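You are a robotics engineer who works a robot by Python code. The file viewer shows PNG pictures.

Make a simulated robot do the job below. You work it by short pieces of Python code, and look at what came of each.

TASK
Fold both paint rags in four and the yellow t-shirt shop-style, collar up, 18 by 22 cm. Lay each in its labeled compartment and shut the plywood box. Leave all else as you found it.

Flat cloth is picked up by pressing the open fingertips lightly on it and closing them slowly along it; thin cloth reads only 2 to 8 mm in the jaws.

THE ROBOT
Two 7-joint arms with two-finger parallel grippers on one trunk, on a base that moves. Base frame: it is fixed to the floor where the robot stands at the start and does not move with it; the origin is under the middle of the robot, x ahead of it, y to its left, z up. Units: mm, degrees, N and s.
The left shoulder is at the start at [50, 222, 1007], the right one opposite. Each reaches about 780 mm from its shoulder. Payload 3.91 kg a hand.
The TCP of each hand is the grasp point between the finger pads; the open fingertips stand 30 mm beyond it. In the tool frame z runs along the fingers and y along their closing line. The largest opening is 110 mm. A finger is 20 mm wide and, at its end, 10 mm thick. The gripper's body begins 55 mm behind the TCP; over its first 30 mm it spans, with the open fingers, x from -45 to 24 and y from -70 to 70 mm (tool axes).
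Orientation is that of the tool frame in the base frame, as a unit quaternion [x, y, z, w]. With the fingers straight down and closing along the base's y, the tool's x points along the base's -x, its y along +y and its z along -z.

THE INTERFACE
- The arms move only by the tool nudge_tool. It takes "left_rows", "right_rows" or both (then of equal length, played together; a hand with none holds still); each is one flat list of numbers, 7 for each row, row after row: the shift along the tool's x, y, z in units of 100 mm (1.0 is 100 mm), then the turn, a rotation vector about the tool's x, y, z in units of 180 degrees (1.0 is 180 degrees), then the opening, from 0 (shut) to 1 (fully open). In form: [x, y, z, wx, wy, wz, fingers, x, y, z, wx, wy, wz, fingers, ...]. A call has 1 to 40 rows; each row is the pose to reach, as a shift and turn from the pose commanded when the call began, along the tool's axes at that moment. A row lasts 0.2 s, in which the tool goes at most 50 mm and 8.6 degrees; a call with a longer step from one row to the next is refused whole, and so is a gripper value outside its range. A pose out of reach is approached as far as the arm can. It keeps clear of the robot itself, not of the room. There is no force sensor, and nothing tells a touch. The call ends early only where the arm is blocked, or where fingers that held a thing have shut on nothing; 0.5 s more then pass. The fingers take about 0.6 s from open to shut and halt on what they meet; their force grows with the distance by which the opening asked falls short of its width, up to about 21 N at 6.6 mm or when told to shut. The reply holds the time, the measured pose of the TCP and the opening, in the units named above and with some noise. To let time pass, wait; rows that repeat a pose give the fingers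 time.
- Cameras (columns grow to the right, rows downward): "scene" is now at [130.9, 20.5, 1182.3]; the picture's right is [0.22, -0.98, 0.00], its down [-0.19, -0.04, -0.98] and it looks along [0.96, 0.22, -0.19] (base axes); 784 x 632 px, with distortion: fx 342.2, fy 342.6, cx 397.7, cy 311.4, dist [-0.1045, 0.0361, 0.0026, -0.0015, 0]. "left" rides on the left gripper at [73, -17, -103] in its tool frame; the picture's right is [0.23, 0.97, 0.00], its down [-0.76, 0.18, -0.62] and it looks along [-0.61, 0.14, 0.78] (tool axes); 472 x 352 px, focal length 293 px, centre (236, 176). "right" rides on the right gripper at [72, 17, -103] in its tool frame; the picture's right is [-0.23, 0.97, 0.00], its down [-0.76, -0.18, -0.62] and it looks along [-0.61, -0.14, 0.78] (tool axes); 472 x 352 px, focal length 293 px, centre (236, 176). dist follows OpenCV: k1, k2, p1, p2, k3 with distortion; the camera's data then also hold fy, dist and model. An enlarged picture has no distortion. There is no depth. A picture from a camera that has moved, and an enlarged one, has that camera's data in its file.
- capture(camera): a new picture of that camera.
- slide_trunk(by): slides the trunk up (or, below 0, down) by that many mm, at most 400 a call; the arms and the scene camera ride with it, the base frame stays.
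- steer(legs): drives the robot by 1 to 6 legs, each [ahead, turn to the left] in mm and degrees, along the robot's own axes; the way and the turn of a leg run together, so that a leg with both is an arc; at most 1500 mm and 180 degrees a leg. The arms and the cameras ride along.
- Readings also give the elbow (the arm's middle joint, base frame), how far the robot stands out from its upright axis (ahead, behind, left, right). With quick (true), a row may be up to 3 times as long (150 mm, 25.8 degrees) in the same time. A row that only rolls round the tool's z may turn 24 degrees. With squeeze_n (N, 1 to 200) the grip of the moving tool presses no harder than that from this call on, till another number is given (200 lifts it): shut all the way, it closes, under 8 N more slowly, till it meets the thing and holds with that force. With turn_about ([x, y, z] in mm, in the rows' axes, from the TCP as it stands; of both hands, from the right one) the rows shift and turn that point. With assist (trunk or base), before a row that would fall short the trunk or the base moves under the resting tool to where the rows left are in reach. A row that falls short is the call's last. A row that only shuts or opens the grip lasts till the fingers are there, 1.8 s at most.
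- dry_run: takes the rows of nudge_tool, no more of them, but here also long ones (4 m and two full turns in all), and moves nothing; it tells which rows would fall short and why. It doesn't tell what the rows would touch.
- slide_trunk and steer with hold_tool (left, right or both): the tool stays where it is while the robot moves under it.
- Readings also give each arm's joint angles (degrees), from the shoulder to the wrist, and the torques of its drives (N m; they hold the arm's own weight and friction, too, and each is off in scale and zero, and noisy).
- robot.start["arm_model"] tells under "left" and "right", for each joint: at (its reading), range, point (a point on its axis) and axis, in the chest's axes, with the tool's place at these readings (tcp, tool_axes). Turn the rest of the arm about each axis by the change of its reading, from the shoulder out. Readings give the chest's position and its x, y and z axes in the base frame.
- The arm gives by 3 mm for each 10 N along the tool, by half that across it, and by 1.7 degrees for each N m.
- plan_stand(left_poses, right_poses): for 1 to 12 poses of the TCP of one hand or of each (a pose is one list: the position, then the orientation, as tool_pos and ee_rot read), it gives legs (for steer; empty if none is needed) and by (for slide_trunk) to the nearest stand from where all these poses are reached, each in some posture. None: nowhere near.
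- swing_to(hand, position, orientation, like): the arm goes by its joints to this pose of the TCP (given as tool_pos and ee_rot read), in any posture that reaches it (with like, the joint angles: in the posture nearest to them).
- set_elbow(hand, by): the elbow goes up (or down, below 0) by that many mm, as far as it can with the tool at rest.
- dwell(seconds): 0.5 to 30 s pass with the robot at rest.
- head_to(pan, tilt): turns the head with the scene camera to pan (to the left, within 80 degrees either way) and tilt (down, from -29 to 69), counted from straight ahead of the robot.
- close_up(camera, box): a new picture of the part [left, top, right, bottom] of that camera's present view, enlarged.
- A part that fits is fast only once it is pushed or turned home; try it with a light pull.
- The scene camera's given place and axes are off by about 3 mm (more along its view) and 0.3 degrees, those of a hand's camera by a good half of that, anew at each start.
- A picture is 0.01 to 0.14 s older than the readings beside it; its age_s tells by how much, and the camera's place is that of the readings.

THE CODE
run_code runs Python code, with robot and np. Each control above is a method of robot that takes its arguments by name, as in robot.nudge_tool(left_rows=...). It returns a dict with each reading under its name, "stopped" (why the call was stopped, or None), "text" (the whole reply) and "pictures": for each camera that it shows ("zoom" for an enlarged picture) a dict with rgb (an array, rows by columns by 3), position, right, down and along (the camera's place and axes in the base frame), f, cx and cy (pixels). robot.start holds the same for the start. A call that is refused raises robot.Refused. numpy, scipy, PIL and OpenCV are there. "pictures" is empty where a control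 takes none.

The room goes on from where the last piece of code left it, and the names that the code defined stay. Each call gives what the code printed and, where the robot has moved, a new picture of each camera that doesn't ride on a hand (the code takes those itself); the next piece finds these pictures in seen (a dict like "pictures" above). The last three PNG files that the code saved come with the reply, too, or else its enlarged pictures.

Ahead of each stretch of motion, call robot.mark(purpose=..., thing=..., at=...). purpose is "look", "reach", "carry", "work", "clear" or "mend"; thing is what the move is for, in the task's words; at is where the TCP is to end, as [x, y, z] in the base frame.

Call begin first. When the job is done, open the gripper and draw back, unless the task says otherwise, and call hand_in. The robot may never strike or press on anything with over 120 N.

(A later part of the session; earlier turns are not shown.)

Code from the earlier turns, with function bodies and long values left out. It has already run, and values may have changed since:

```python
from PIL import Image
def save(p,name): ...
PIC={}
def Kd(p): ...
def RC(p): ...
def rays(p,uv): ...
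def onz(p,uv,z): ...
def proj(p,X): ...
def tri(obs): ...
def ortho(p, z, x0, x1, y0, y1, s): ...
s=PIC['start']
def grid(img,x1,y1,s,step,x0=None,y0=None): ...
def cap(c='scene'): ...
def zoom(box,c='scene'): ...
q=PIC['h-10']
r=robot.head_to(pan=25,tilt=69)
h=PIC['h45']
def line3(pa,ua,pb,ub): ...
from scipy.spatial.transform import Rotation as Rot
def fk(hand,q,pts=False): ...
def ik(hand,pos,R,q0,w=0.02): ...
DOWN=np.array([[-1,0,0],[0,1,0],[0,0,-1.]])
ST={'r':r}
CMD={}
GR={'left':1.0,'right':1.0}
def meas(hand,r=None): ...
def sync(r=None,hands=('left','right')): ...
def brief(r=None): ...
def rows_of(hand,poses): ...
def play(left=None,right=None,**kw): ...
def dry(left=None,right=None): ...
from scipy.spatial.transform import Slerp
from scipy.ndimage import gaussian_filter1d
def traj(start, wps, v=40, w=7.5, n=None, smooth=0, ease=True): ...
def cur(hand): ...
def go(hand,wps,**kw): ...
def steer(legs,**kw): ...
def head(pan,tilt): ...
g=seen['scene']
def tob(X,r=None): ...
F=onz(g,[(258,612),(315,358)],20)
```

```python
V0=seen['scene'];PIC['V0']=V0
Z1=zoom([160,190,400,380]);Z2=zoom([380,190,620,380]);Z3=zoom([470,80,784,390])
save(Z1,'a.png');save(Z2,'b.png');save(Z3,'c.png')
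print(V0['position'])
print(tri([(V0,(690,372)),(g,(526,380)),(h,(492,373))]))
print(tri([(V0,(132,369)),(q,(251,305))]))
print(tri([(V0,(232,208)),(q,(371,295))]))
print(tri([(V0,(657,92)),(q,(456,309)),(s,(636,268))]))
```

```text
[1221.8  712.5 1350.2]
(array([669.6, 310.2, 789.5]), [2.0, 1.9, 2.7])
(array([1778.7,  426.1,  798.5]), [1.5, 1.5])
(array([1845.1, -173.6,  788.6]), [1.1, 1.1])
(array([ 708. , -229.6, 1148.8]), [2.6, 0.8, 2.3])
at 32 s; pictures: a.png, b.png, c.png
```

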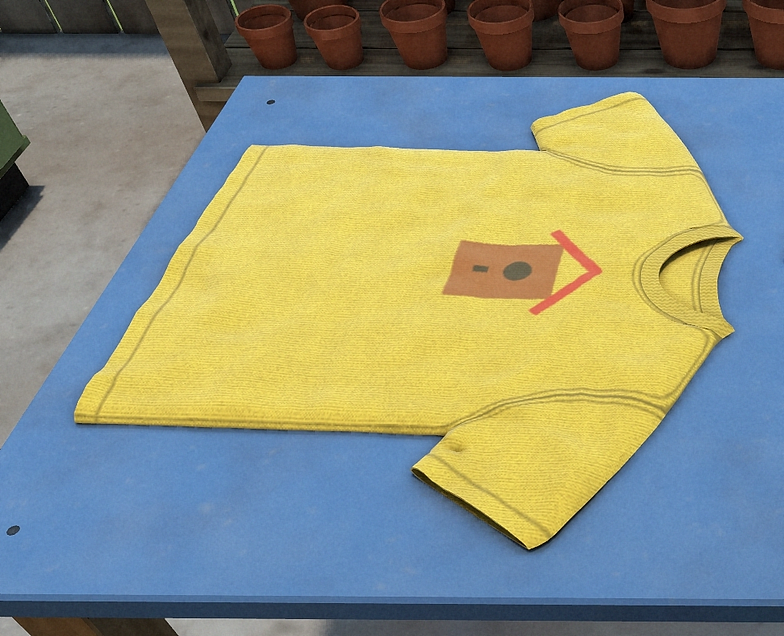

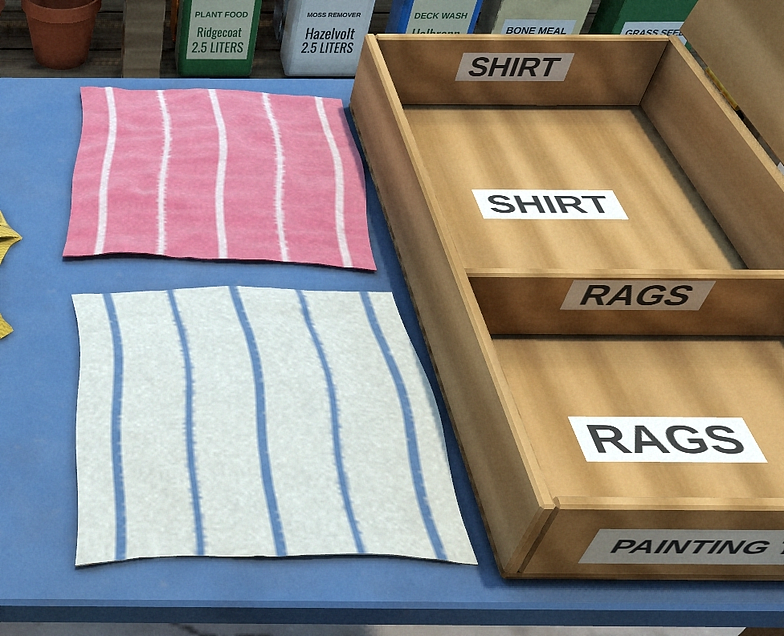

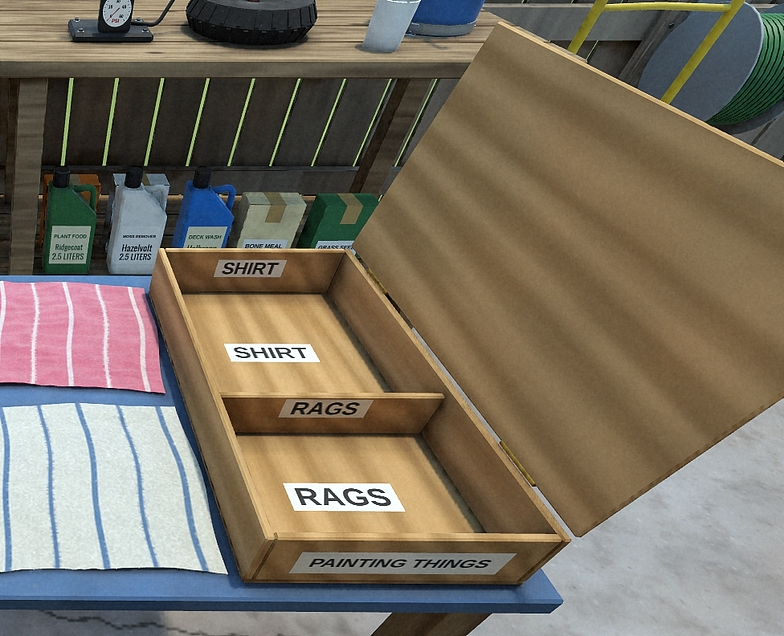

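```python
ZT=790.
C=onz(V0,[(132,369),(690,372),(232,208)],ZT);print(C)
e=C[0]-C[1];TH=np.degrees(np.arctan2(e[1],e[0]))-90;print(TH,np.linalg.norm(e))
RT=Rot.from_euler('z',TH,degrees=True);OT=C[1]*[1,1,0]
def T2W(X): return RT.apply(np.array(X,float))+OT
def W2T(X): return RT.inv().apply(np.array(X,float)-OT)
def picT(p):
    o=dict(p);o['position']=W2T(p['position'])
    for k in('right','down','along'):o[k]=RT.inv().apply(np.array(p[k],float))
    return o
def onT(p,uv,z=None): return onz(picT(p),uv,ZT if z is None else z)
def top(p,x0,x1,y0,y1,s=1,z=None,step=50,name=None):
    im=ortho(picT(p),ZT+2 if z is None else z,x0,x1,y0,y1,s)
    if step: im=grid(im,x1,y1,s,step)
    if name: Image.fromarray(im).save(name)
    return im
top(V0,-50,670,-50,1200,1,name='a.png')
print(W2T(C),W2T([1207.6,830.5,0]))
```

```text
[[1789.   420.2  790. ]
 [ 670.8  308.7  790. ]
 [1844.9 -173.4  790. ]]
-84.30318617933943 1123.6900873084815
[[   0.  1123.7  790. ]
 [   0.     0.   790. ]
 [ 596.2 1120.4  790. ]] [-466.   585.9    0. ]
at 32 s; pictures: a.png
```

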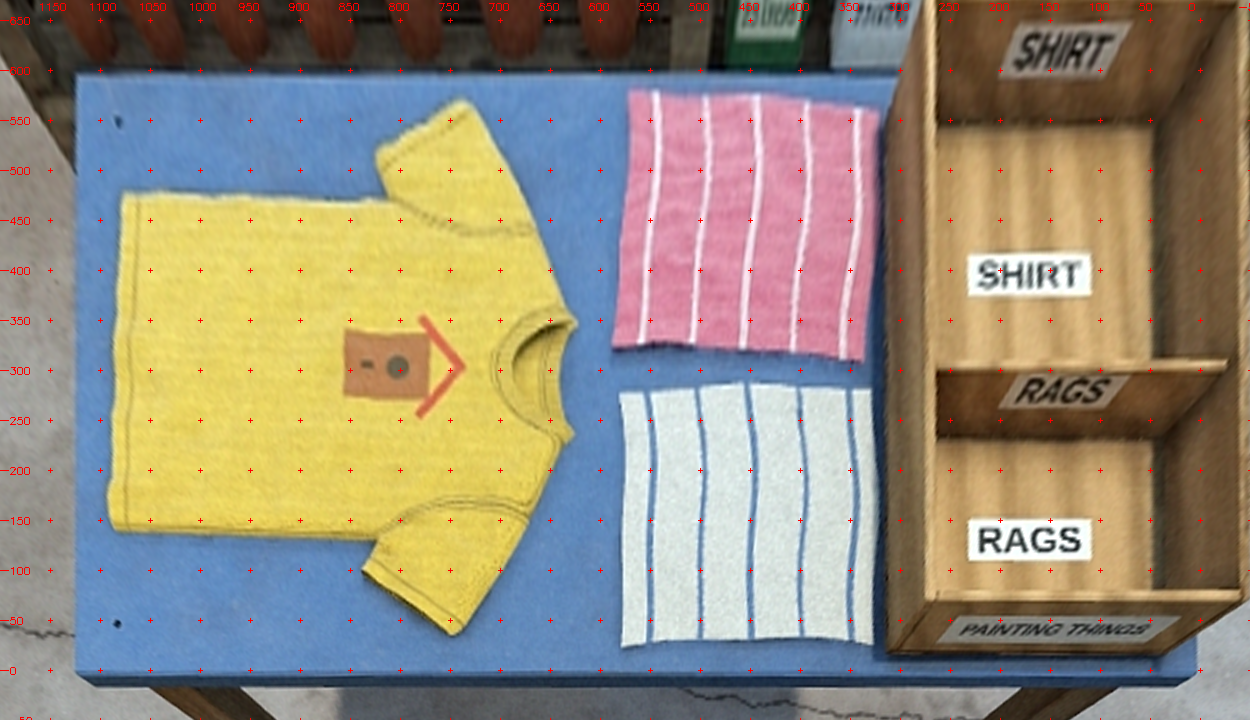

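```python
RD=Rot.from_matrix(DOWN)
def ori(tilt=0,yaw=0,side=0):
    # table frame; tilt>0: fingers point along +X (after yaw); side>0: fingers point to +Y
    return RT*Rot.from_euler('z',yaw,degrees=True)*Rot.from_euler('x',side,degrees=True)*Rot.from_euler('y',-tilt,degrees=True)*RD
def baseT(r=None):
    r=r or ST['r'];x,y,hd=r['robot x, y, heading'];b_=W2T([x,y,0]);return np.array([b_[0],b_[1],(hd-TH+180)%360-180])
print(baseT())
L=traj(cur('left'),[(T2W([-60,586+130,1080]),ori(10),0.4)])
R_=traj(cur('right'),[(T2W([-150,586-130,1090]),ori(-38),0.4)])
print(dry(left=L,right=R_))
for h_,pos,t in(('left',[406,130,-150],10),('right',[316,-130,-140],-38)):
    q_,e=ik(h_,np.array(pos,float),(Rot.from_euler('y',-t,degrees=True)*RD).as_matrix(),np.array(ST['r'][h_+'_joint angles']));print(q_.round(),e,fk(h_,q_,True)[2][[3,5]])
```

```text
[-466.   585.9    0.5]
every row is in reach
[ 136.   27. -136.  118.  110.  -53.   71.] 0.019794991635278807 [[249.4 345.3 184.6]
 [372.9 130.   37.1]]
[ 118.   30. -124.  103.  -37.   88. -125.] 0.004584176136454851 [[ 289.8 -358.   114.1]
 [ 433.  -130.     9.7]]
at 32 s; pictures: scene
```

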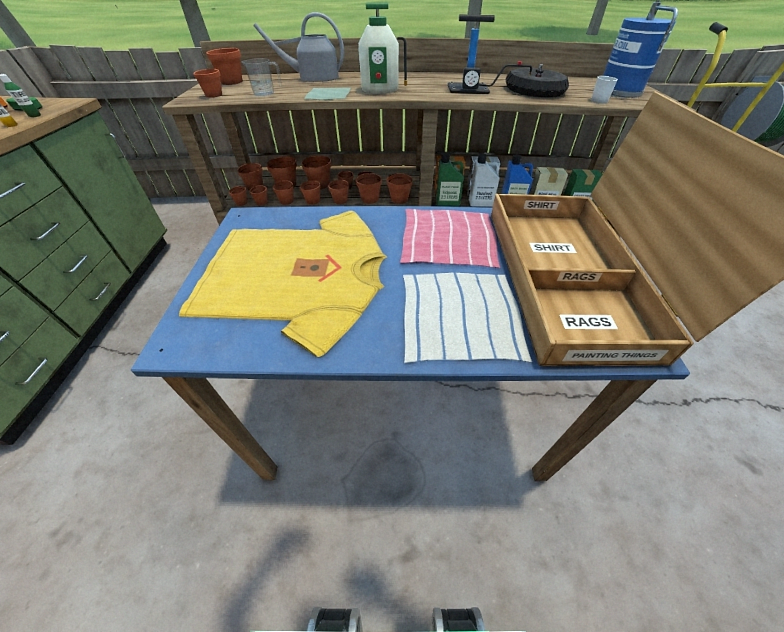

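```python
PIC['Z1'],PIC['Z2'],PIC['Z3']=Z1,Z2,Z3
PIC['Zl']=zoom([110,290,250,400]);PIC['Zr']=zoom([570,290,710,400])
robot.mark(purpose='look',thing='room between my column and the table edge',at=list(T2W([-150,456,1090])))
play(left=L,right=R_);brief()
a=cap('left');b=cap('right');PIC['bk']=b
Image.fromarray(np.hstack([a['rgb'],b['rgb']]).astype(np.uint8)).resize((1416,528)).save('a.png')
```

```text
t 34.6 stopped None base [1207.6, 830.5, -83.8] chest z 1231.3 out [490.0, 290.0, 440.0, 430.0]
  left [1376.8  440.3 1079.7] err [-0.5  0.9 -0.3] z [0.02, -0.17, -0.99] y [0.99, 0.1, 0.0] w 43.9 q [128.0, 32.0, -127.0, 117.0, 103.0, -62.0, 74.0] el [1601.0, 607.0, 1382.0]
  right [1109.4  504.  1089.6] err [-0.3  0.8 -0.4] z [-0.06, 0.61, -0.79] y [1.0, 0.1, -0.0] w 43.9 q [118.0, 31.0, -125.0, 104.0, -37.0, 87.0, -126.0] el [881.0, 506.0, 1347.0]
at 35 s; pictures: scene, a.png
```

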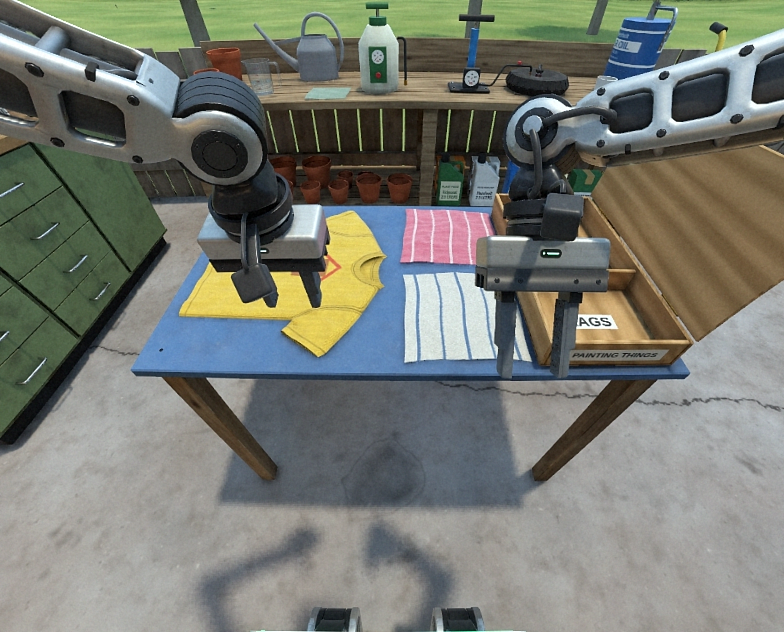

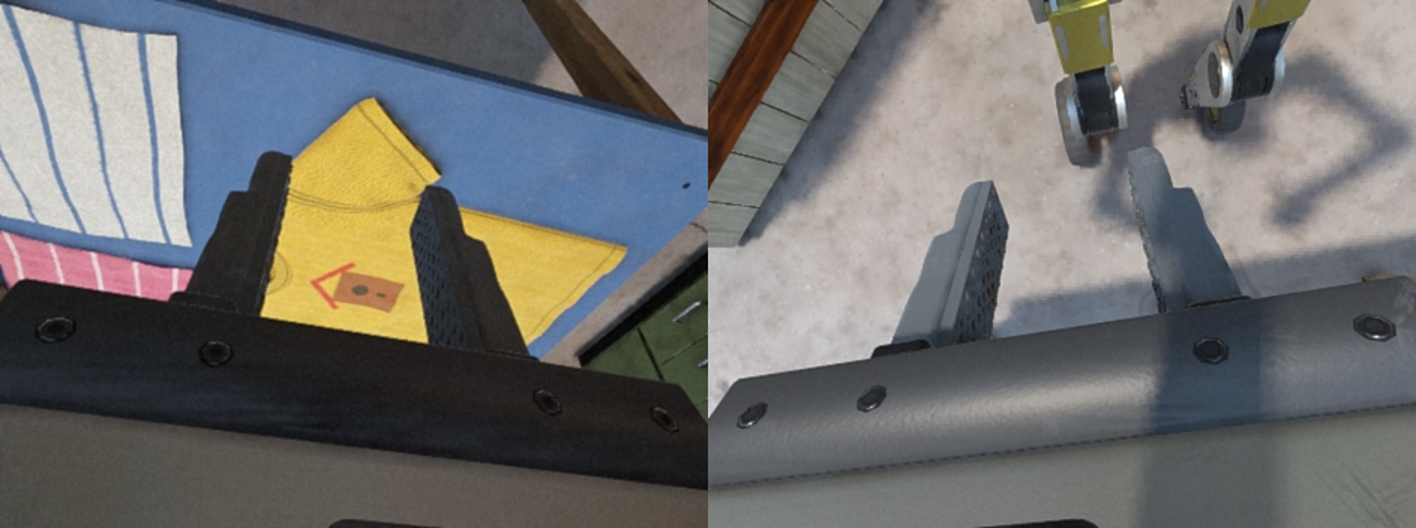

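```python
V1=seen['scene']
zb=zoom([200,0,420,140],'right');save(zb,'a.png')
zs=zoom([280,540,510,632]);save(zs,'b.png')
print(tob(b['position']),tob(V1['position']))
for uv in [(254,70),(245,108),(355,45),(345,85),(245,5),(380,5)]:
    v_=rays(b,[uv])[0];o=np.array(b['position']);vb=tob(o+v_)-tob(o);ob=tob(o)
    print(uv,[ (ob+vb*(zz-ob[2])/vb[2]).round() for zz in (0,200,400,600,750)])
for uv in [(335,610),(458,610)]:
    o=np.array(V1['position']);v_=rays(V1,[uv])[0];vb=tob(o+v_)-tob(o);ob=tob(o)
    print(uv,[ (ob+vb*(zz-ob[2])/vb[2]).round() for zz in (0,200,400,600,750)])
```

```text
[ 320.4 -116.1 1215.6] [ 118.7    1.4 1349.7]
(254, 70) [array([ -99., -138.,    0.]), array([ -30., -134.,  200.]), array([  39., -130.,  400.]), array([ 108., -127.,  600.]), array([ 160., -124.,  750.])]
(245, 108) [array([  46., -203.,    0.]), array([  91., -189.,  200.]), array([ 137., -175.,  400.]), array([ 182., -160.,  600.]), array([ 215., -149.,  750.])]
(355, 45) [array([-100.,  267.,    0.]), array([-31., 204., 200.]), array([ 38., 141., 400.]), array([107.,  78., 600.]), array([159.,  31., 750.])]
(345, 85) [array([ 44., 202.,   0.]), array([ 90., 150., 200.]), array([135.,  97., 400.]), array([181.,  45., 600.]), array([215.,   6., 750.])]
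(245, 5) [array([-368., -124.,    0.]), array([-255., -123.,  200.]), array([-142., -121.,  400.]), array([ -28., -120.,  600.]), array([  57., -119.,  750.])]
(380, 5) [array([-228.,  384.,    0.]), array([-138.,  302.,  200.]), array([-48., 220., 400.]), array([ 43., 137., 600.]), array([110.,  75., 750.])]
(335, 610) [array([102., 193.,   0.]), array([105., 165., 200.]), array([107., 136., 400.]), array([110., 108., 600.]), array([112.,  87., 750.])]
(458, 610) [array([ 101., -186.,    0.]), array([ 104., -158.,  200.]), array([ 106., -130.,  400.]), array([ 109., -103.,  600.]), array([111., -82., 750.])]
at 35 s; pictures: a.png, b.png
```

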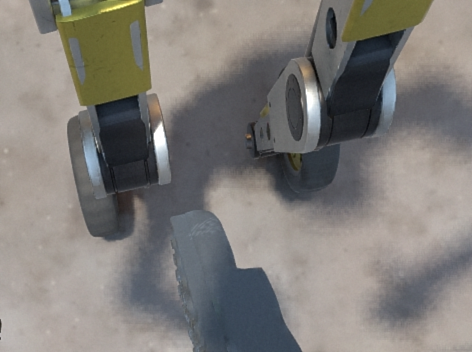

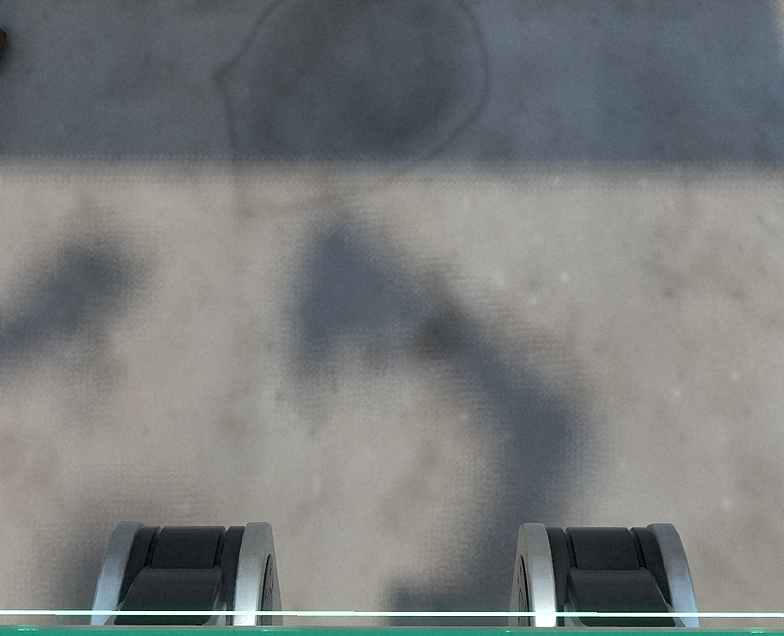

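```python
robot.mark(purpose='reach',thing='white paint rag',at=list(T2W([150,716,1000])))
steer([[246,0]])
r=robot.slide_trunk(by=-70);sync(r);head(0,62);brief();print(baseT())
V2=cap();PIC['V2']=V2
a=cap('left');b=cap('right');PIC['a2']=a;PIC['b2']=b
Image.fromarray(np.hstack([a['rgb'],b['rgb']]).astype(np.uint8)).resize((1416,528)).save('a.png')
top(V2,-50,670,-50,1200,1,name='b.png')
```

```text
t 36.7 stopped None base [1237.2, 587.6, -84.0] chest z 1231.3 out [490.0, 290.0, 440.0, 430.0]
  left [1403.3  195.  1079.9] err [0. 0. 0.] z [0.02, -0.17, -0.99] y [0.99, 0.1, 0.0] w 43.9 q [128.0, 32.0, -127.0, 117.0, 104.0, -62.0, 74.0] el [1627.0, 363.0, 1382.0]
  right [1135.7  258.3 1090. ] err [0. 0. 0.] z [-0.06, 0.61, -0.79] y [0.99, 0.1, -0.0] w 43.9 q [118.0, 31.0, -125.0, 104.0, -37.0, 88.0, -126.0] el [907.0, 261.0, 1347.0]
t 39.3 stopped None base [1237.3, 587.1, -84.0] chest z 1160.9 out [490.0, 290.0, 440.0, 430.0]
  left [1403.5  194.7 1010. ] err [ 0.   0.  -0.7] z [0.02, -0.17, -0.99] y [0.99, 0.1, 0.0] w 43.9 q [128.0, 32.0, -127.0, 117.0, 104.0, -62.0, 74.0] el [1627.0, 363.0, 1312.0]
  right [1135.6  258.1 1020.1] err [ 0.  -0.1 -0.6] z [-0.06, 0.61, -0.79] y [1.0, 0.1, -0.0] w 43.9 q [118.0, 31.0, -125.0, 104.0, -36.0, 88.0, -126.0] el [907.0, 261.0, 1277.0]
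[-220.8  591.3    0.3]
at 39 s; pictures: scene, a.png, b.png
```

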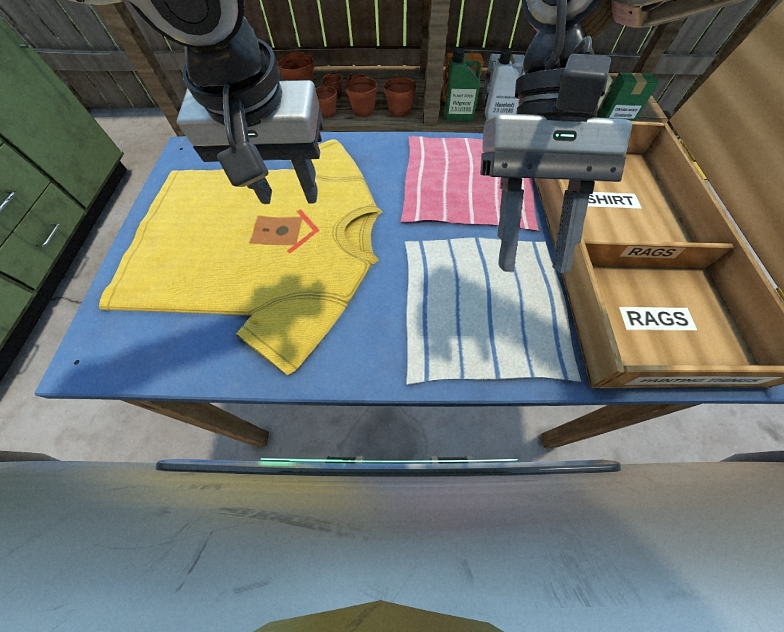

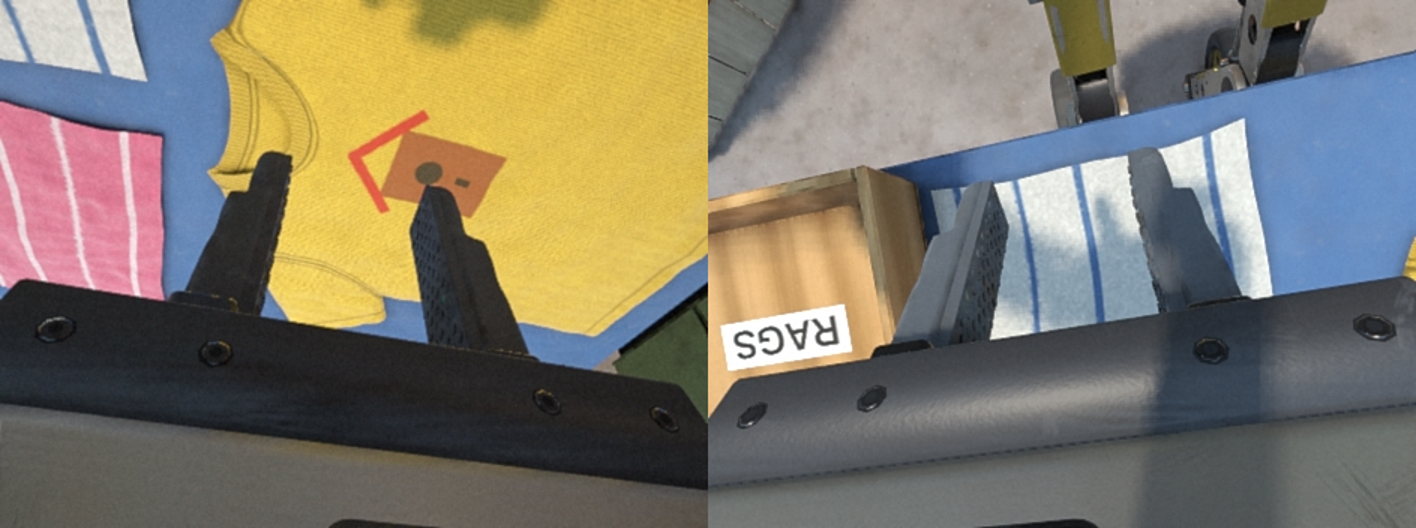

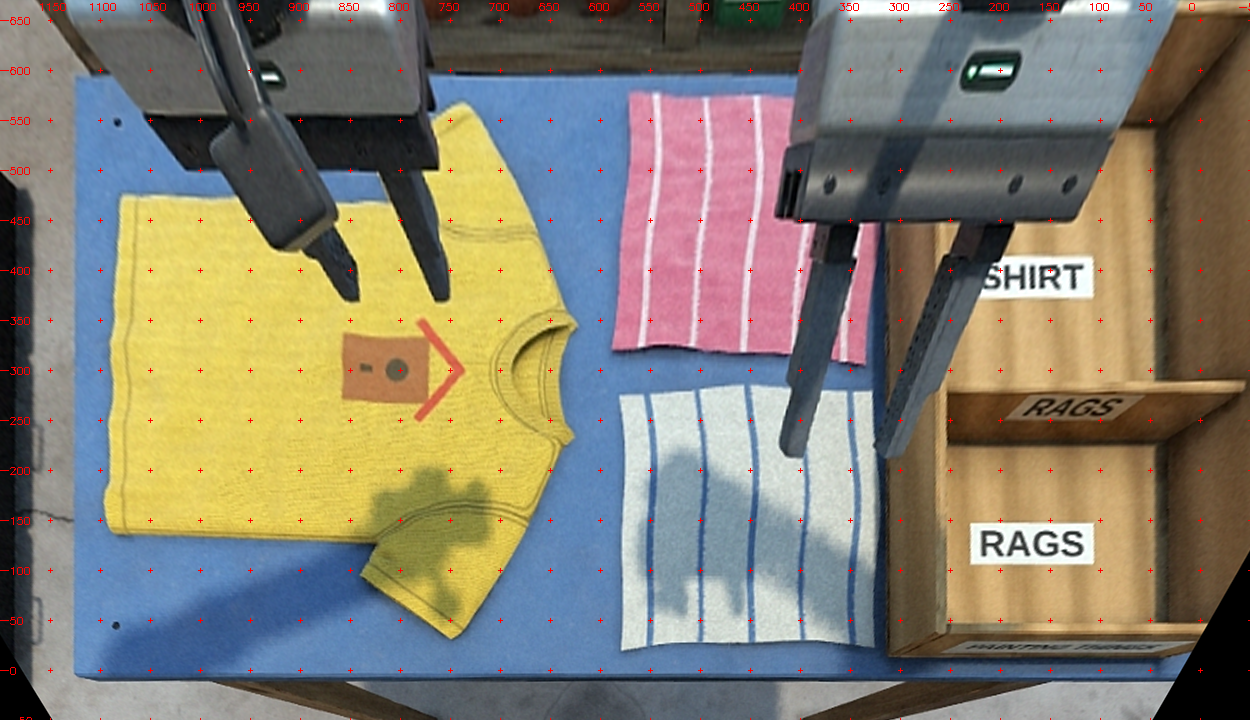

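```python
def triT(obs): 
    X,e=tri([(picT(p_),uv) for p_,uv in obs]);return X.round(1),e
def blob(p,uv,rad=14,dark=True):
    im=np.asarray(p['rgb']).astype(float).sum(2);u,v=int(uv[0]),int(uv[1]);w_=im[v-rad:v+rad+1,u-rad:u+rad+1]
    m=np.clip(np.median(w_)-w_-0.4*(np.median(w_)-w_.min()),0,None);yy,xx=np.mgrid[-rad:rad+1,-rad:rad+1]
    return (u+(m*xx).sum()/m.sum(),v+(m*yy).sum()/m.sum())
Z4=zoom([20,300,160,412]);Z5=zoom([120,110,260,222]);Z6=zoom([530,180,784,400]);Z7=zoom([380,205,620,400])
for nm,X,Zs in(('near hole',[45,1083,790],[Z1,Z4]),('far hole',[548,1083,790],[Z1,Z5])):
    print(nm,triT([(z_,blob(z_,proj(picT(z_),X)[0],12)) for z_ in Zs]))
save(Z6,'a.png');save(Z7,'b.png')
print(onT(Z2,[(72,294),(392,292),(477,565),(76,566),(81,87),(342,98),(376,269),(63,256)],792))
```

```text
near hole (array([  43.5, 1078.5,  795.5]), [0.3, 0.3])
far hole (array([ 539.6, 1076.6,  796.8]), [0.1, 0.1])
[[275.8 579.9 792. ]
 [280.  328.1 792. ]
 [ 25.1 327.3 792. ]
 [ 22.4 578.1 792. ]
 [576.7 570.2 792. ]
 [559.  319.  792. ]
 [307.6 335.3 792. ]
 [321.8 587.1 792. ]]
at 39 s; pictures: a.png, b.png
```

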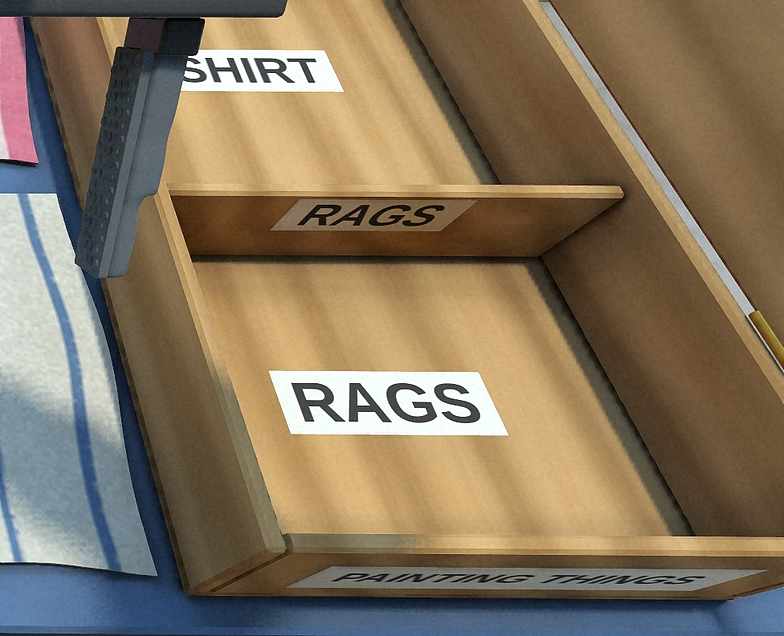

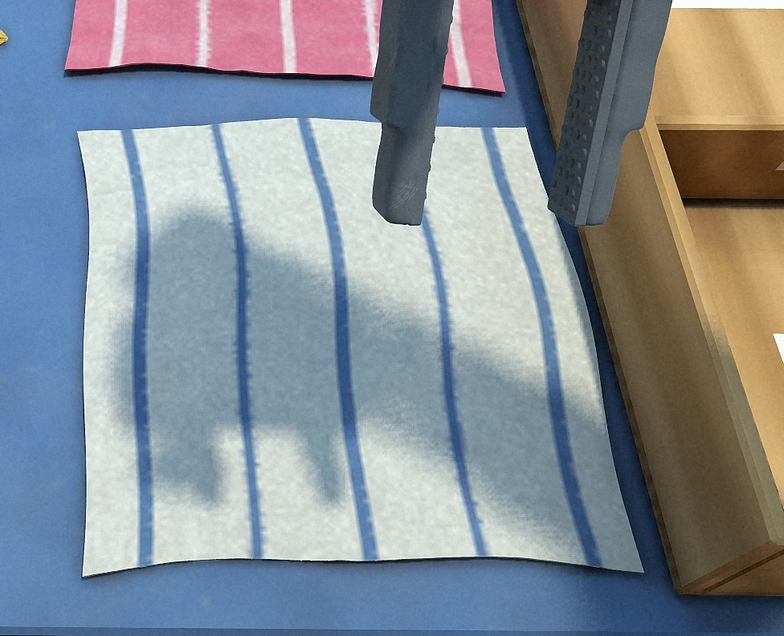

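```python
print('label RAGS floor',triT([(Z3,(284,483)),(Z6,(269,371))]),triT([(Z3,(406,511)),(Z6,(509,435))]))
print('divider top',triT([(Z3,(443,394)),(Z6,(622,186))]))
print('divider foot',triT([(Z3,(422,435)),(Z6,(540,258))]))
print('box near-left top',triT([(Z3,(276,534)),(Z6,(286,535))]))
print('box near-left foot',triT([(Z3,(243,583)),(Z6,(190,595))]))
print('rag far-left',triT([(Z2,(72,294)),(Z7,(78,131))]),triT([(Z2,(72,294)),(Z7,(78,131)),(a,(146/1.5,80/1.5))]),triT([(Z7,(78,131)),(a,(146/1.5,80/1.5))]))
print('rag near-left',triT([(Z2,(76,566)),(Z7,(83,576))]),triT([(Z2,(76,566)),(Z7,(83,576)),(b,((1245-708)/1.5,118/1.5))]))
print('pink near-left',triT([(Z2,(63,256)),(Z7,(65,70))]),triT([(Z7,(65,70)),(a,(162/1.5,136/1.5))]))
print('far-right',triT([(Z2,(392,292)),(Z7,(526,127))]),'near-right',triT([(Z2,(477,565)),(Z7,(643,572))]))
print('lid near top corner',W2T([657,293,1149]),'far',W2T([709,-231,1149]),'handle',W2T([651,188,1114]),W2T([658,87,1115]))
```

```text
label RAGS floor (array([140.9, 236.5, 802. ]), [0.2, 0.2]) (array([100.6, 117.8, 803.3]), [0.1, 0.1])
divider top (array([228.4,  47. , 860.3]), [0.8, 0.8])
divider foot (array([224.3,  41. , 798.1]), [0.3, 0.3])
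box near-left top (array([ 20.2, 305.1, 866.6]), [0.2, 0.2])
box near-left foot (array([ 10.7, 316.4, 798.9]), [0.9, 0.9])
rag far-left (array([269.4, 580.1, 797.7]), [0.1, 0.1]) (array([274.1, 579. , 795.1]), [1.5, 2.2, 3.7]) (array([273.5, 578.9, 797. ]), [3.0, 3.0])
rag near-left (array([ 17.1, 578.5, 800.1]), [0.2, 0.2]) (array([ 18.1, 578.8, 798.6]), [0.6, 0.6, 0.9])
pink near-left (array([310.7, 587.3, 801.3]), [0.3, 0.3]) (array([316.5, 586.6, 799.1]), [3.0, 3.0])
far-right (array([275. , 330.1, 796.6]), [0.1, 0.1]) near-right (array([ 21.3, 329.7, 798. ]), [0.3, 0.3])
lid near top corner [  14.2  -15.3 1149. ] far [ 540.8  -15.6 1149. ] handle [ 118.1  -31.7 1114. ] [ 219.3  -34.8 1115. ]
at 39 s; pictures: none, as the robot has not moved
```

```python
ZT=795.
def tip(X,Y,hz,tilt=0,yaw=0,w=None,side=0):
    # pose whose fingertip centre is at table-frame X,Y and hz above the table; w opening in mm
    R=ori(tilt,yaw,side);return (T2W([X,Y,ZT+hz])-30*R.apply([0,0,1]),R,None if w is None else w/110.)
def tipT(hand,cmd=False):
    P,R=CMD[hand] if cmd else meas(hand);return W2T(P+30*R.apply([0,0,1]))-[0,0,ZT]
def both(lw,rw,**kw):
    n=max(len(traj(cur('left'),lw,**kw)),len(traj(cur('right'),rw,**kw)))
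    return dict(left=traj(cur('left'),lw,n=n,**kw),right=traj(cur('right'),rw,n=n,**kw))
def tips():
    r=ST['r']
    print('t',r['time_s'],' | '.join(f"{h_[0]} {tipT(h_)} d {tipT(h_)-tipT(h_,True)} w {r[h_+'_gripper_width']}" for h_ in('left','right')))
def hands(name='a.png',rot=True):
    a=cap('left');b=cap('right');f=(lambda x:x[::-1,::-1]) if rot else (lambda x:x)
    Image.fromarray(np.hstack([f(np.asarray(a['rgb'])),f(np.asarray(b['rgb']))]).astype(np.uint8)).resize((1416,528),Image.LANCZOS).save(name);return a,b
tr=both([tip(259,545,70,-8,0,44),tip(259,545,10,-8,0,44)],[tip(262,366,70,-8,0,44),tip(262,366,10,-8,0,44)],smooth=20)
print(dry(**tr))
print(dry(left=traj(cur('left'),[tip(259,525,10,-8),tip(150,525,110,5),tip(45,525,10,20)]),right=traj(cur('right'),[tip(259,386,10,-8),tip(150,386,110,5),tip(45,386,10,20)])))
print([ (W2T(x[0]).round()) for x in tr['right']])
```

```text
every row is in reach
right hand would fall short: row 15, 16 (row 15: joint 4 at its end (1 is at the shoulder); short by 29.0 mm and 3.0 degrees; the last pose is in reach with the trunk moved by 50.0 mm; with assist the robot looks for a place from which the rows are in reach)
[array([ 110.,  450., 1011.]), array([137., 436., 991.]), array([164., 421., 970.]), array([191., 406., 950.]), array([218., 392., 930.]), array([245., 377., 910.]), array([263., 368., 884.]), array([266., 366., 849.]), array([266., 366., 835.])]
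at 39 s; pictures: scene
```

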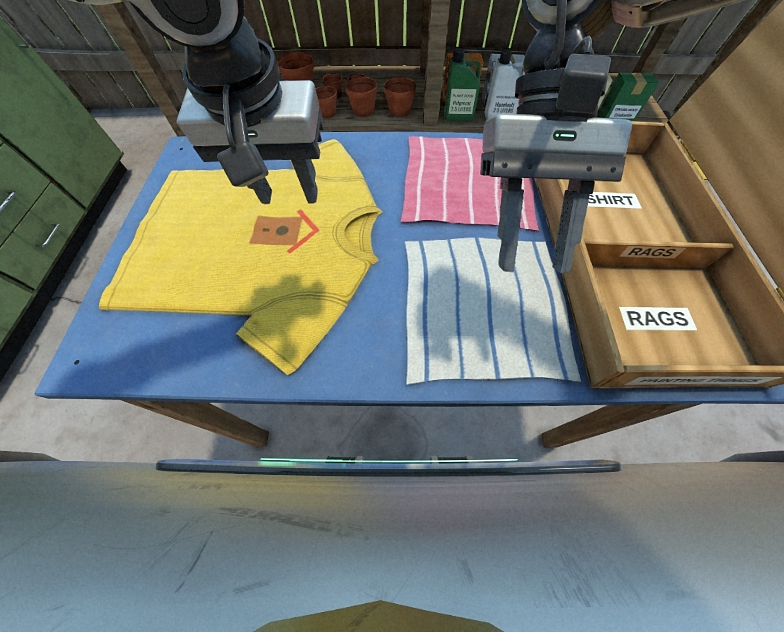

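```python
Zh=zoom([460,40,660,200]);save(Zh,'a.png')
def ontool(p,hand,uv,ax,val):
    P,R=meas(hand);o=R.inv().apply(np.array(p['position'])-P);v_=R.inv().apply(rays(p,uv))
    return o+v_*((val-o[ax])/v_[:,ax])[:,None]
print(ontool(V2,'right',[(490,118),(631,122),(492,150),(628,152),(492,178),(622,180),(482,160)],0,26))
print(ontool(V2,'right',[(570,55),(610,57),(560,115),(597,117)],0,80))
print(ontool(V2,'left',[(183,125),(316,117),(218,150),(252,185),(268,170)],0,26))
```

```text
[[ 26.   63.3 -93.9]
 [ 26.  -49.1 -95.4]
 [ 26.   59.8 -70.8]
 [ 26.  -51.9 -73.6]
 [ 26.   57.9 -49.6]
 [ 26.  -51.9 -51.9]
 [ 26.   67.1 -63.2]]
[[  80.    30.8 -123.6]
 [  80.     6.2 -123.4]
 [  80.    31.8  -90.9]
 [  80.     7.6  -90.7]]
[[ 26.   51.3 -95.7]
 [ 26.  -60.7 -99.8]
 [ 26.   35.4 -67. ]
 [ 26.   23.3 -17.7]
 [ 26.   -1.  -39.3]]
at 39 s; pictures: a.png
```

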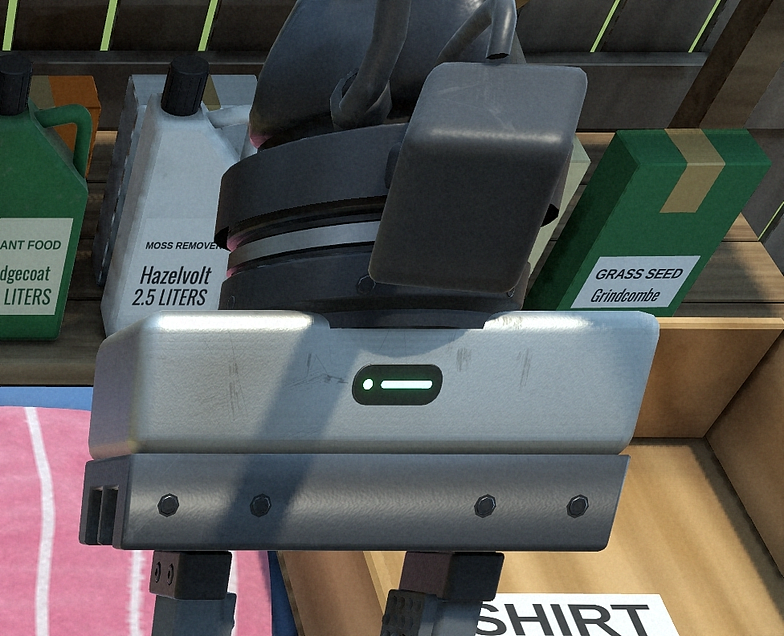

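```python
robot.mark(purpose='reach',thing='white paint rag, far corners',at=list(tip(259,548,0,-8)[0]))
sync(robot.slide_trunk(by=45))
tr=both([tip(259,548,70,-8,0,40),tip(259,548,10,-8,0,40)],[tip(262,361,70,-8,0,40),tip(262,361,10,-8,0,40)],smooth=20)
d1=dry(**tr);print(d1)
print(dry(left=traj(cur('left'),[tip(259,530,10,-8),tip(150,530,110,5),tip(45,530,10,15)]),right=traj(cur('right'),[tip(259,379,10,-8),tip(150,379,110,5),tip(45,379,10,15)])))
if d1.startswith('every'):
    play(**tr);brief();tips();a,b=hands()
    print(ST['r']['left_joint torques'],ST['r']['right_joint torques'])
```

```text
every row is in reach
every row is in reach
t 42.9 stopped None base [1237.0, 584.8, -83.7] chest z 1206.9 out [560.0, 290.0, 290.0, 440.0]
  left [1241.9  101.1  834.9] err [-0.3 -0.1  0.2] z [-0.01, 0.14, -0.99] y [0.99, 0.1, 0.0] w 41.1 q [80.0, -11.0, -122.0, 42.0, 113.0, -68.0, 49.0] el [1417.0, 270.0, 1148.0]
  right [1056.1   79.4  835.4] err [-0.4 -0.2  0.7] z [-0.01, 0.14, -0.99] y [0.99, 0.1, 0.0] w 41.1 q [87.0, 32.0, -123.0, 73.0, -76.0, 62.0, -144.0] el [903.0, 239.0, 1181.0]
t 42.9 l [259.2 547.7  10.2] d [ 0.2 -0.3  0.2] w 41.1 | r [262.2 360.7  10.7] d [ 0.2 -0.3  0.7] w 41.1
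[21.3, -0.44, 3.51, -0.64, 0.1, 0.01, -0.01] [13.67, -1.42, 4.47, -0.39, 0.12, -0.03, 0.02]
at 43 s; pictures: scene, a.png
```

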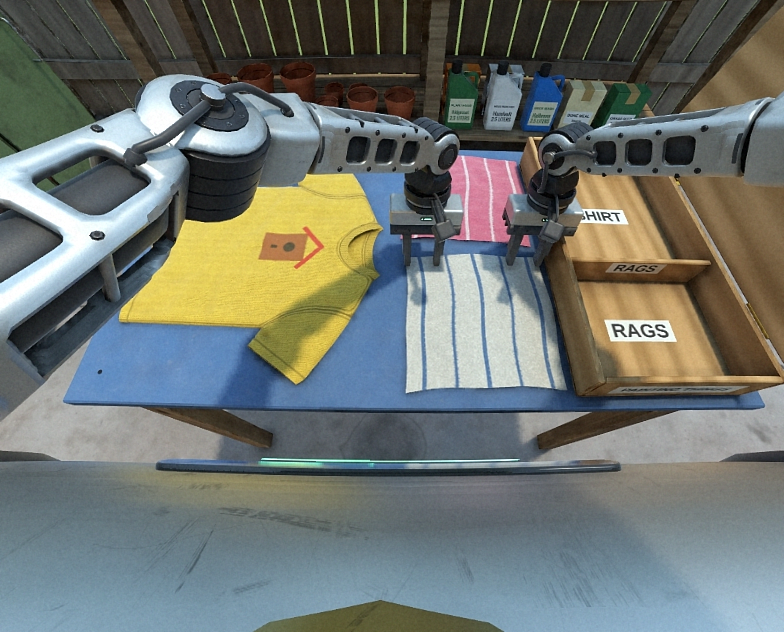

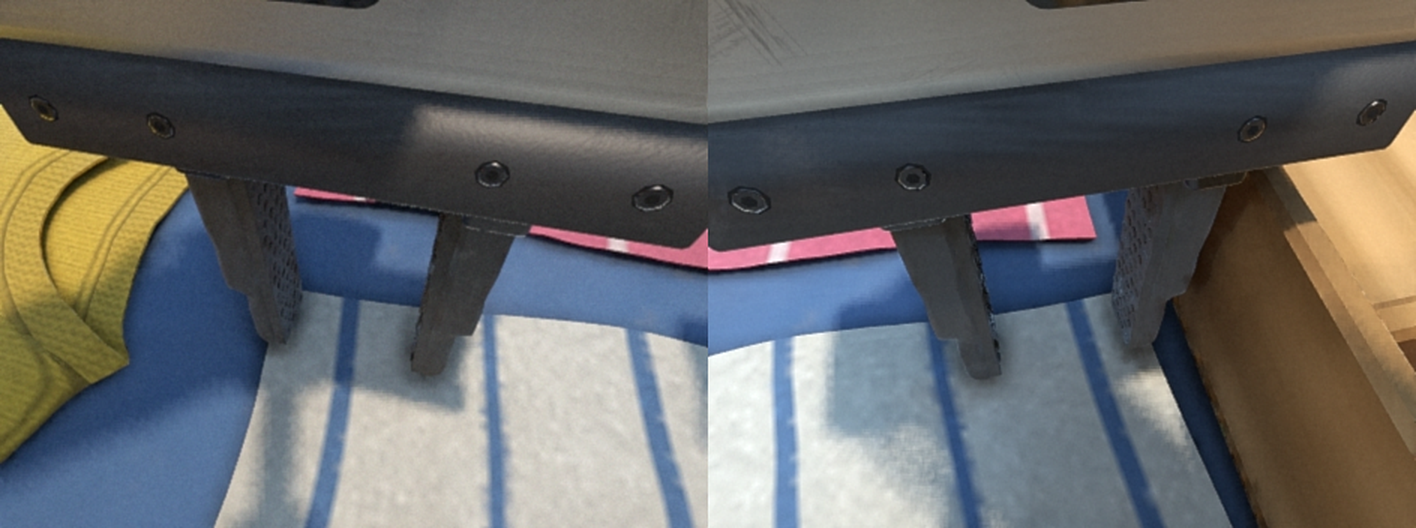

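```python
def jac(hand,q):
    q=np.array(q,float);p0=fk(hand,q)[0];return np.array([(fk(hand,q+np.eye(7)[i]*0.01)[0]-p0)/np.radians(0.01) for i in range(7)])/1000
def tq(hand): return np.array(ST['r'][hand+'_joint torques'])
def force(hand,t0):
    J=jac(hand,ST['r'][hand+'_joint angles']);wt=np.array([1,1,1,1,3,3,3.])
    return -np.linalg.lstsq(np.r_[J*wt[:,None],0.08*np.diag([1,1,0])],np.r_[(tq(hand)-t0)*wt,0,0,0],rcond=None)[0]
T0={h_:tq(h_) for h_ in('left','right')}
for hz in (5,3,1,-1):
    play(left=[tip(259,548,hz,-8,0,40)],right=[tip(262,361,hz,-8,0,40)]);tips()
    F={h_:force(h_,T0[h_]) for h_ in T0};print(hz,F,tq('left'),tq('right'))
    if max(f[2] for f in F.values())>5: break
a,b=hands()
```

```text
t 44.2 l [259.9 547.4   7.8] d [ 0.9 -0.6  2.8] w 40.8 | r [262.  362.1   7.9] d [-0.   1.1  2.9] w 39.8
5 {'left': array([0.9, 1.4, 6.9]), 'right': array([0.3, 0.9, 3.5])} [17.4 -1.7  3.4 -0.8  0.1  0.1 -0.1] [12.  -0.2  3.5 -0.1  0.1 -0.1 -0. ]
at 44 s; pictures: scene, a.png
```

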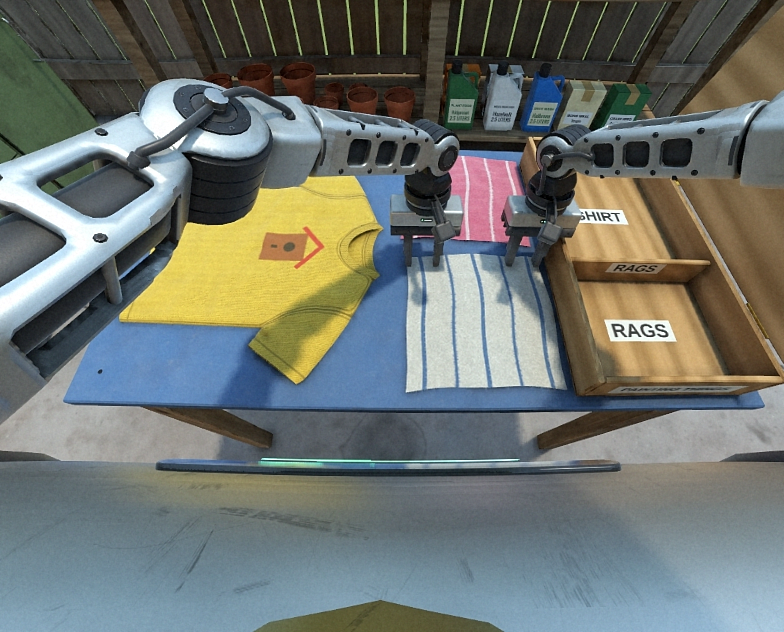

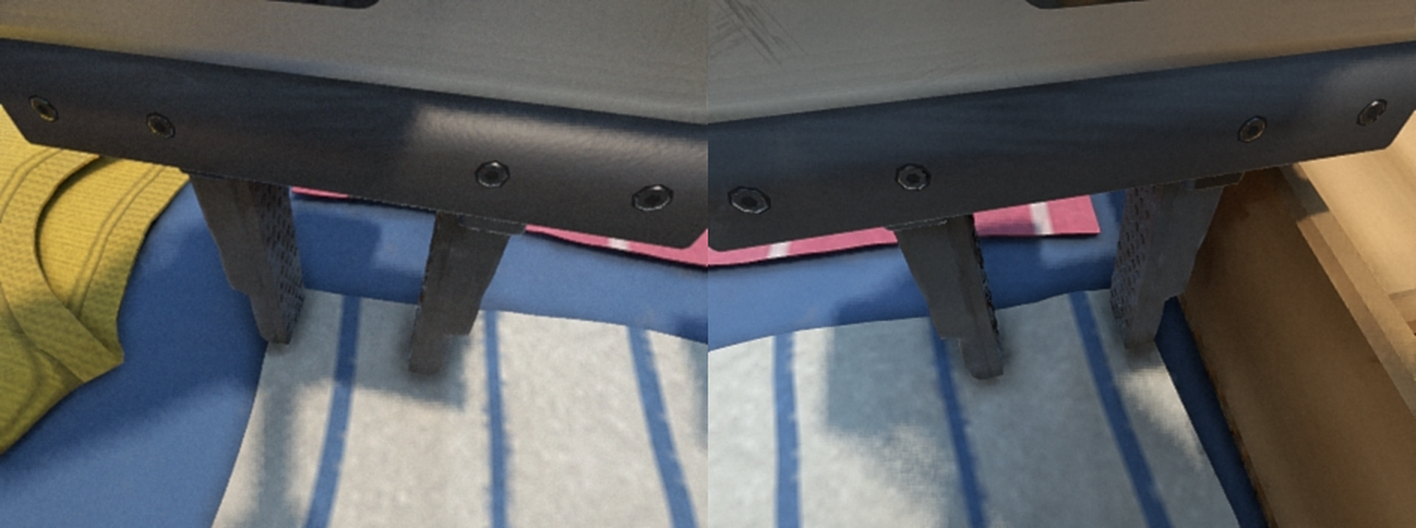

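```python
def pinch_rows(X,Y,hz,tilt,yaw,w0,shift=(0,0),step=6):
    ws=list(np.linspace(w0,13,max(2,int(round((w0-13)/step))+1))[1:])+[0,0]
    out=[]
    for i,w_ in enumerate(ws):
        f=(w0-max(4,0.5*(w_+ws[min(i+1,len(ws)-1)])))/(w0-4)
        out.append(tip(X+shift[0]*f,Y+shift[1]*f,hz,tilt,yaw,w_))
    return out
robot.mark(purpose='work',thing='white paint rag, first fold',at=list(tip(259,531,5,-8)[0]))
play(left=pinch_rows(259,548,5.5,-8,0,40,(0,-16)),right=pinch_rows(262,361,5.5,-8,0,40,(0,16)));tips()
a,b=hands();save(zoom([380,200,590,330]),'b.png')
```

```text
t 45.5 l [259.9 531.8   7.9] d [ 0.9 -0.2  2.4] w 3.1 | r [262.4 376.5   7.9] d [ 0.4 -0.5  2.4] w 2.7
at 46 s; pictures: scene, a.png, b.png
```

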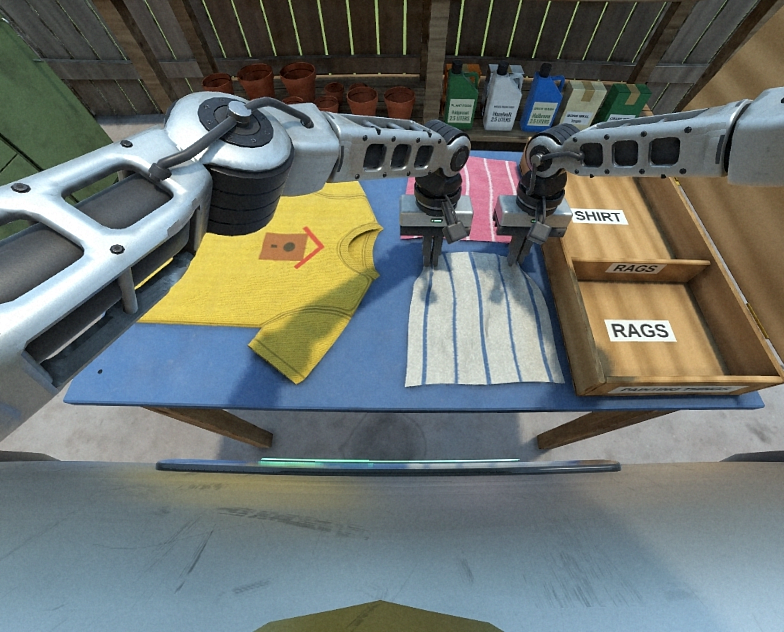

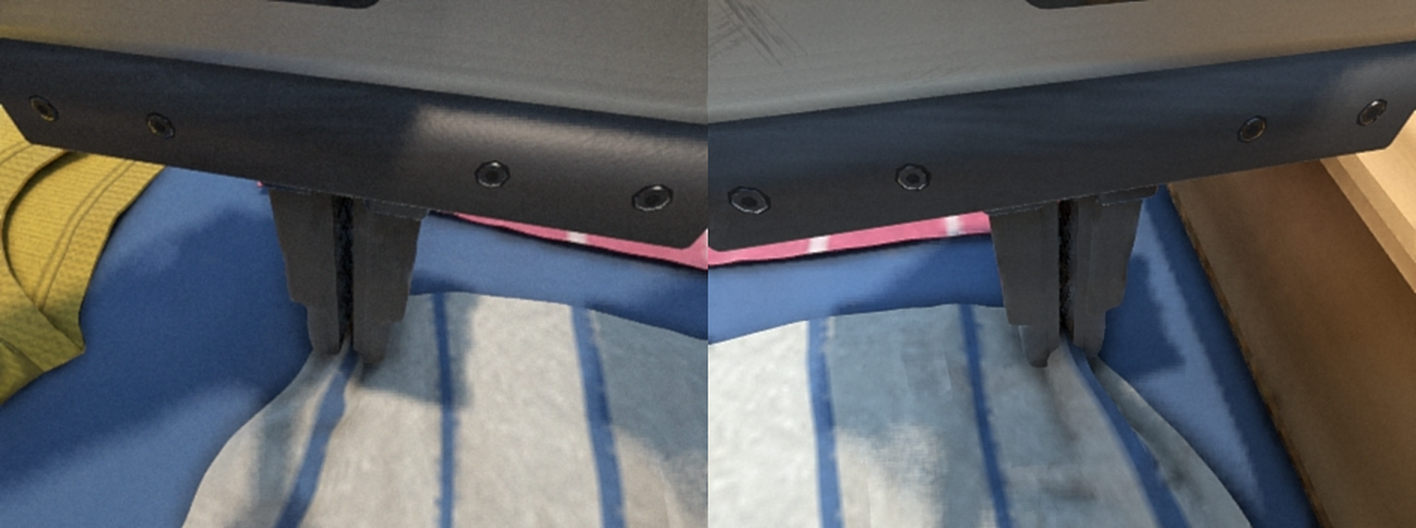

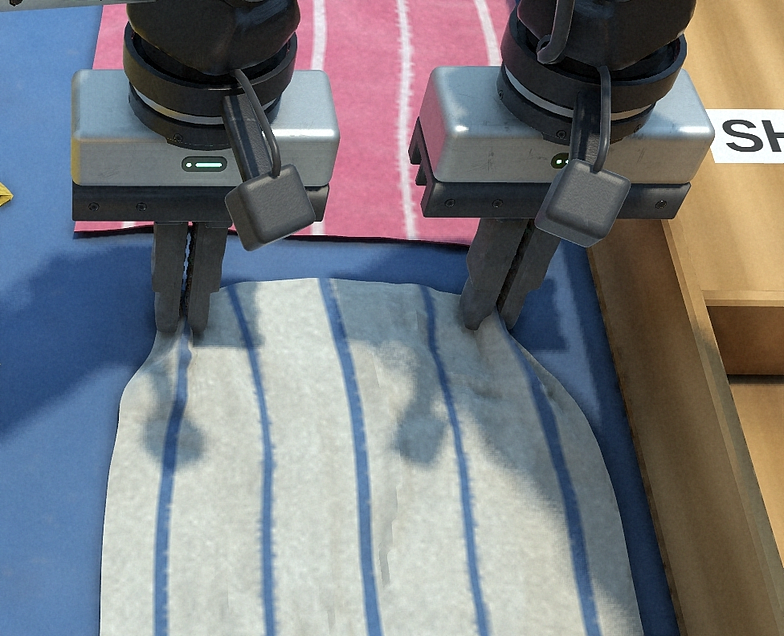

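```python
def topz(x0,x1,y0,y1,s=0.5,name='b.png',z=None,step=25):
    p=cap();c=proj(picT(p),[[x,y,ZT+3] for x in(x0,x1) for y in (y0,y1)])
    bx=[max(0,c[:,0].min()-4),max(0,c[:,1].min()-4),min(784,c[:,0].max()+4),min(632,c[:,1].max()+4)]
    zz=zoom(bx);im=ortho(picT(zz),ZT+4 if z is None else z,x0,x1,y0,y1,s)
    im=grid(im,x1,y1,s,step if s<0.7 else 50);Image.fromarray(im).save(name);return zz
topz(-10,330,290,630,name='c.png')
arc=[(250,40,-5),(215,90,0),(155,112,5),(100,90,11),(70,55,15)]
robot.mark(purpose='work',thing='white paint rag, first fold',at=list(tip(70,531,55,15)[0]))
play(**both([tip(x,531,z_,t) for x,z_,t in arc],[tip(x,377,z_,t) for x,z_,t in arc],v=25,smooth=10));tips()
a,b=hands();zz=topz(-10,330,290,630)
```

```text
t 48.6 l [ 70.  530.6  55.2] d [ 0.  -0.4  0.2] w 3.1 | r [ 69.6 377.6  56.2] d [-0.4  0.6  1.2] w 2.7
at 49 s; pictures: scene, c.png, a.png, b.png
```

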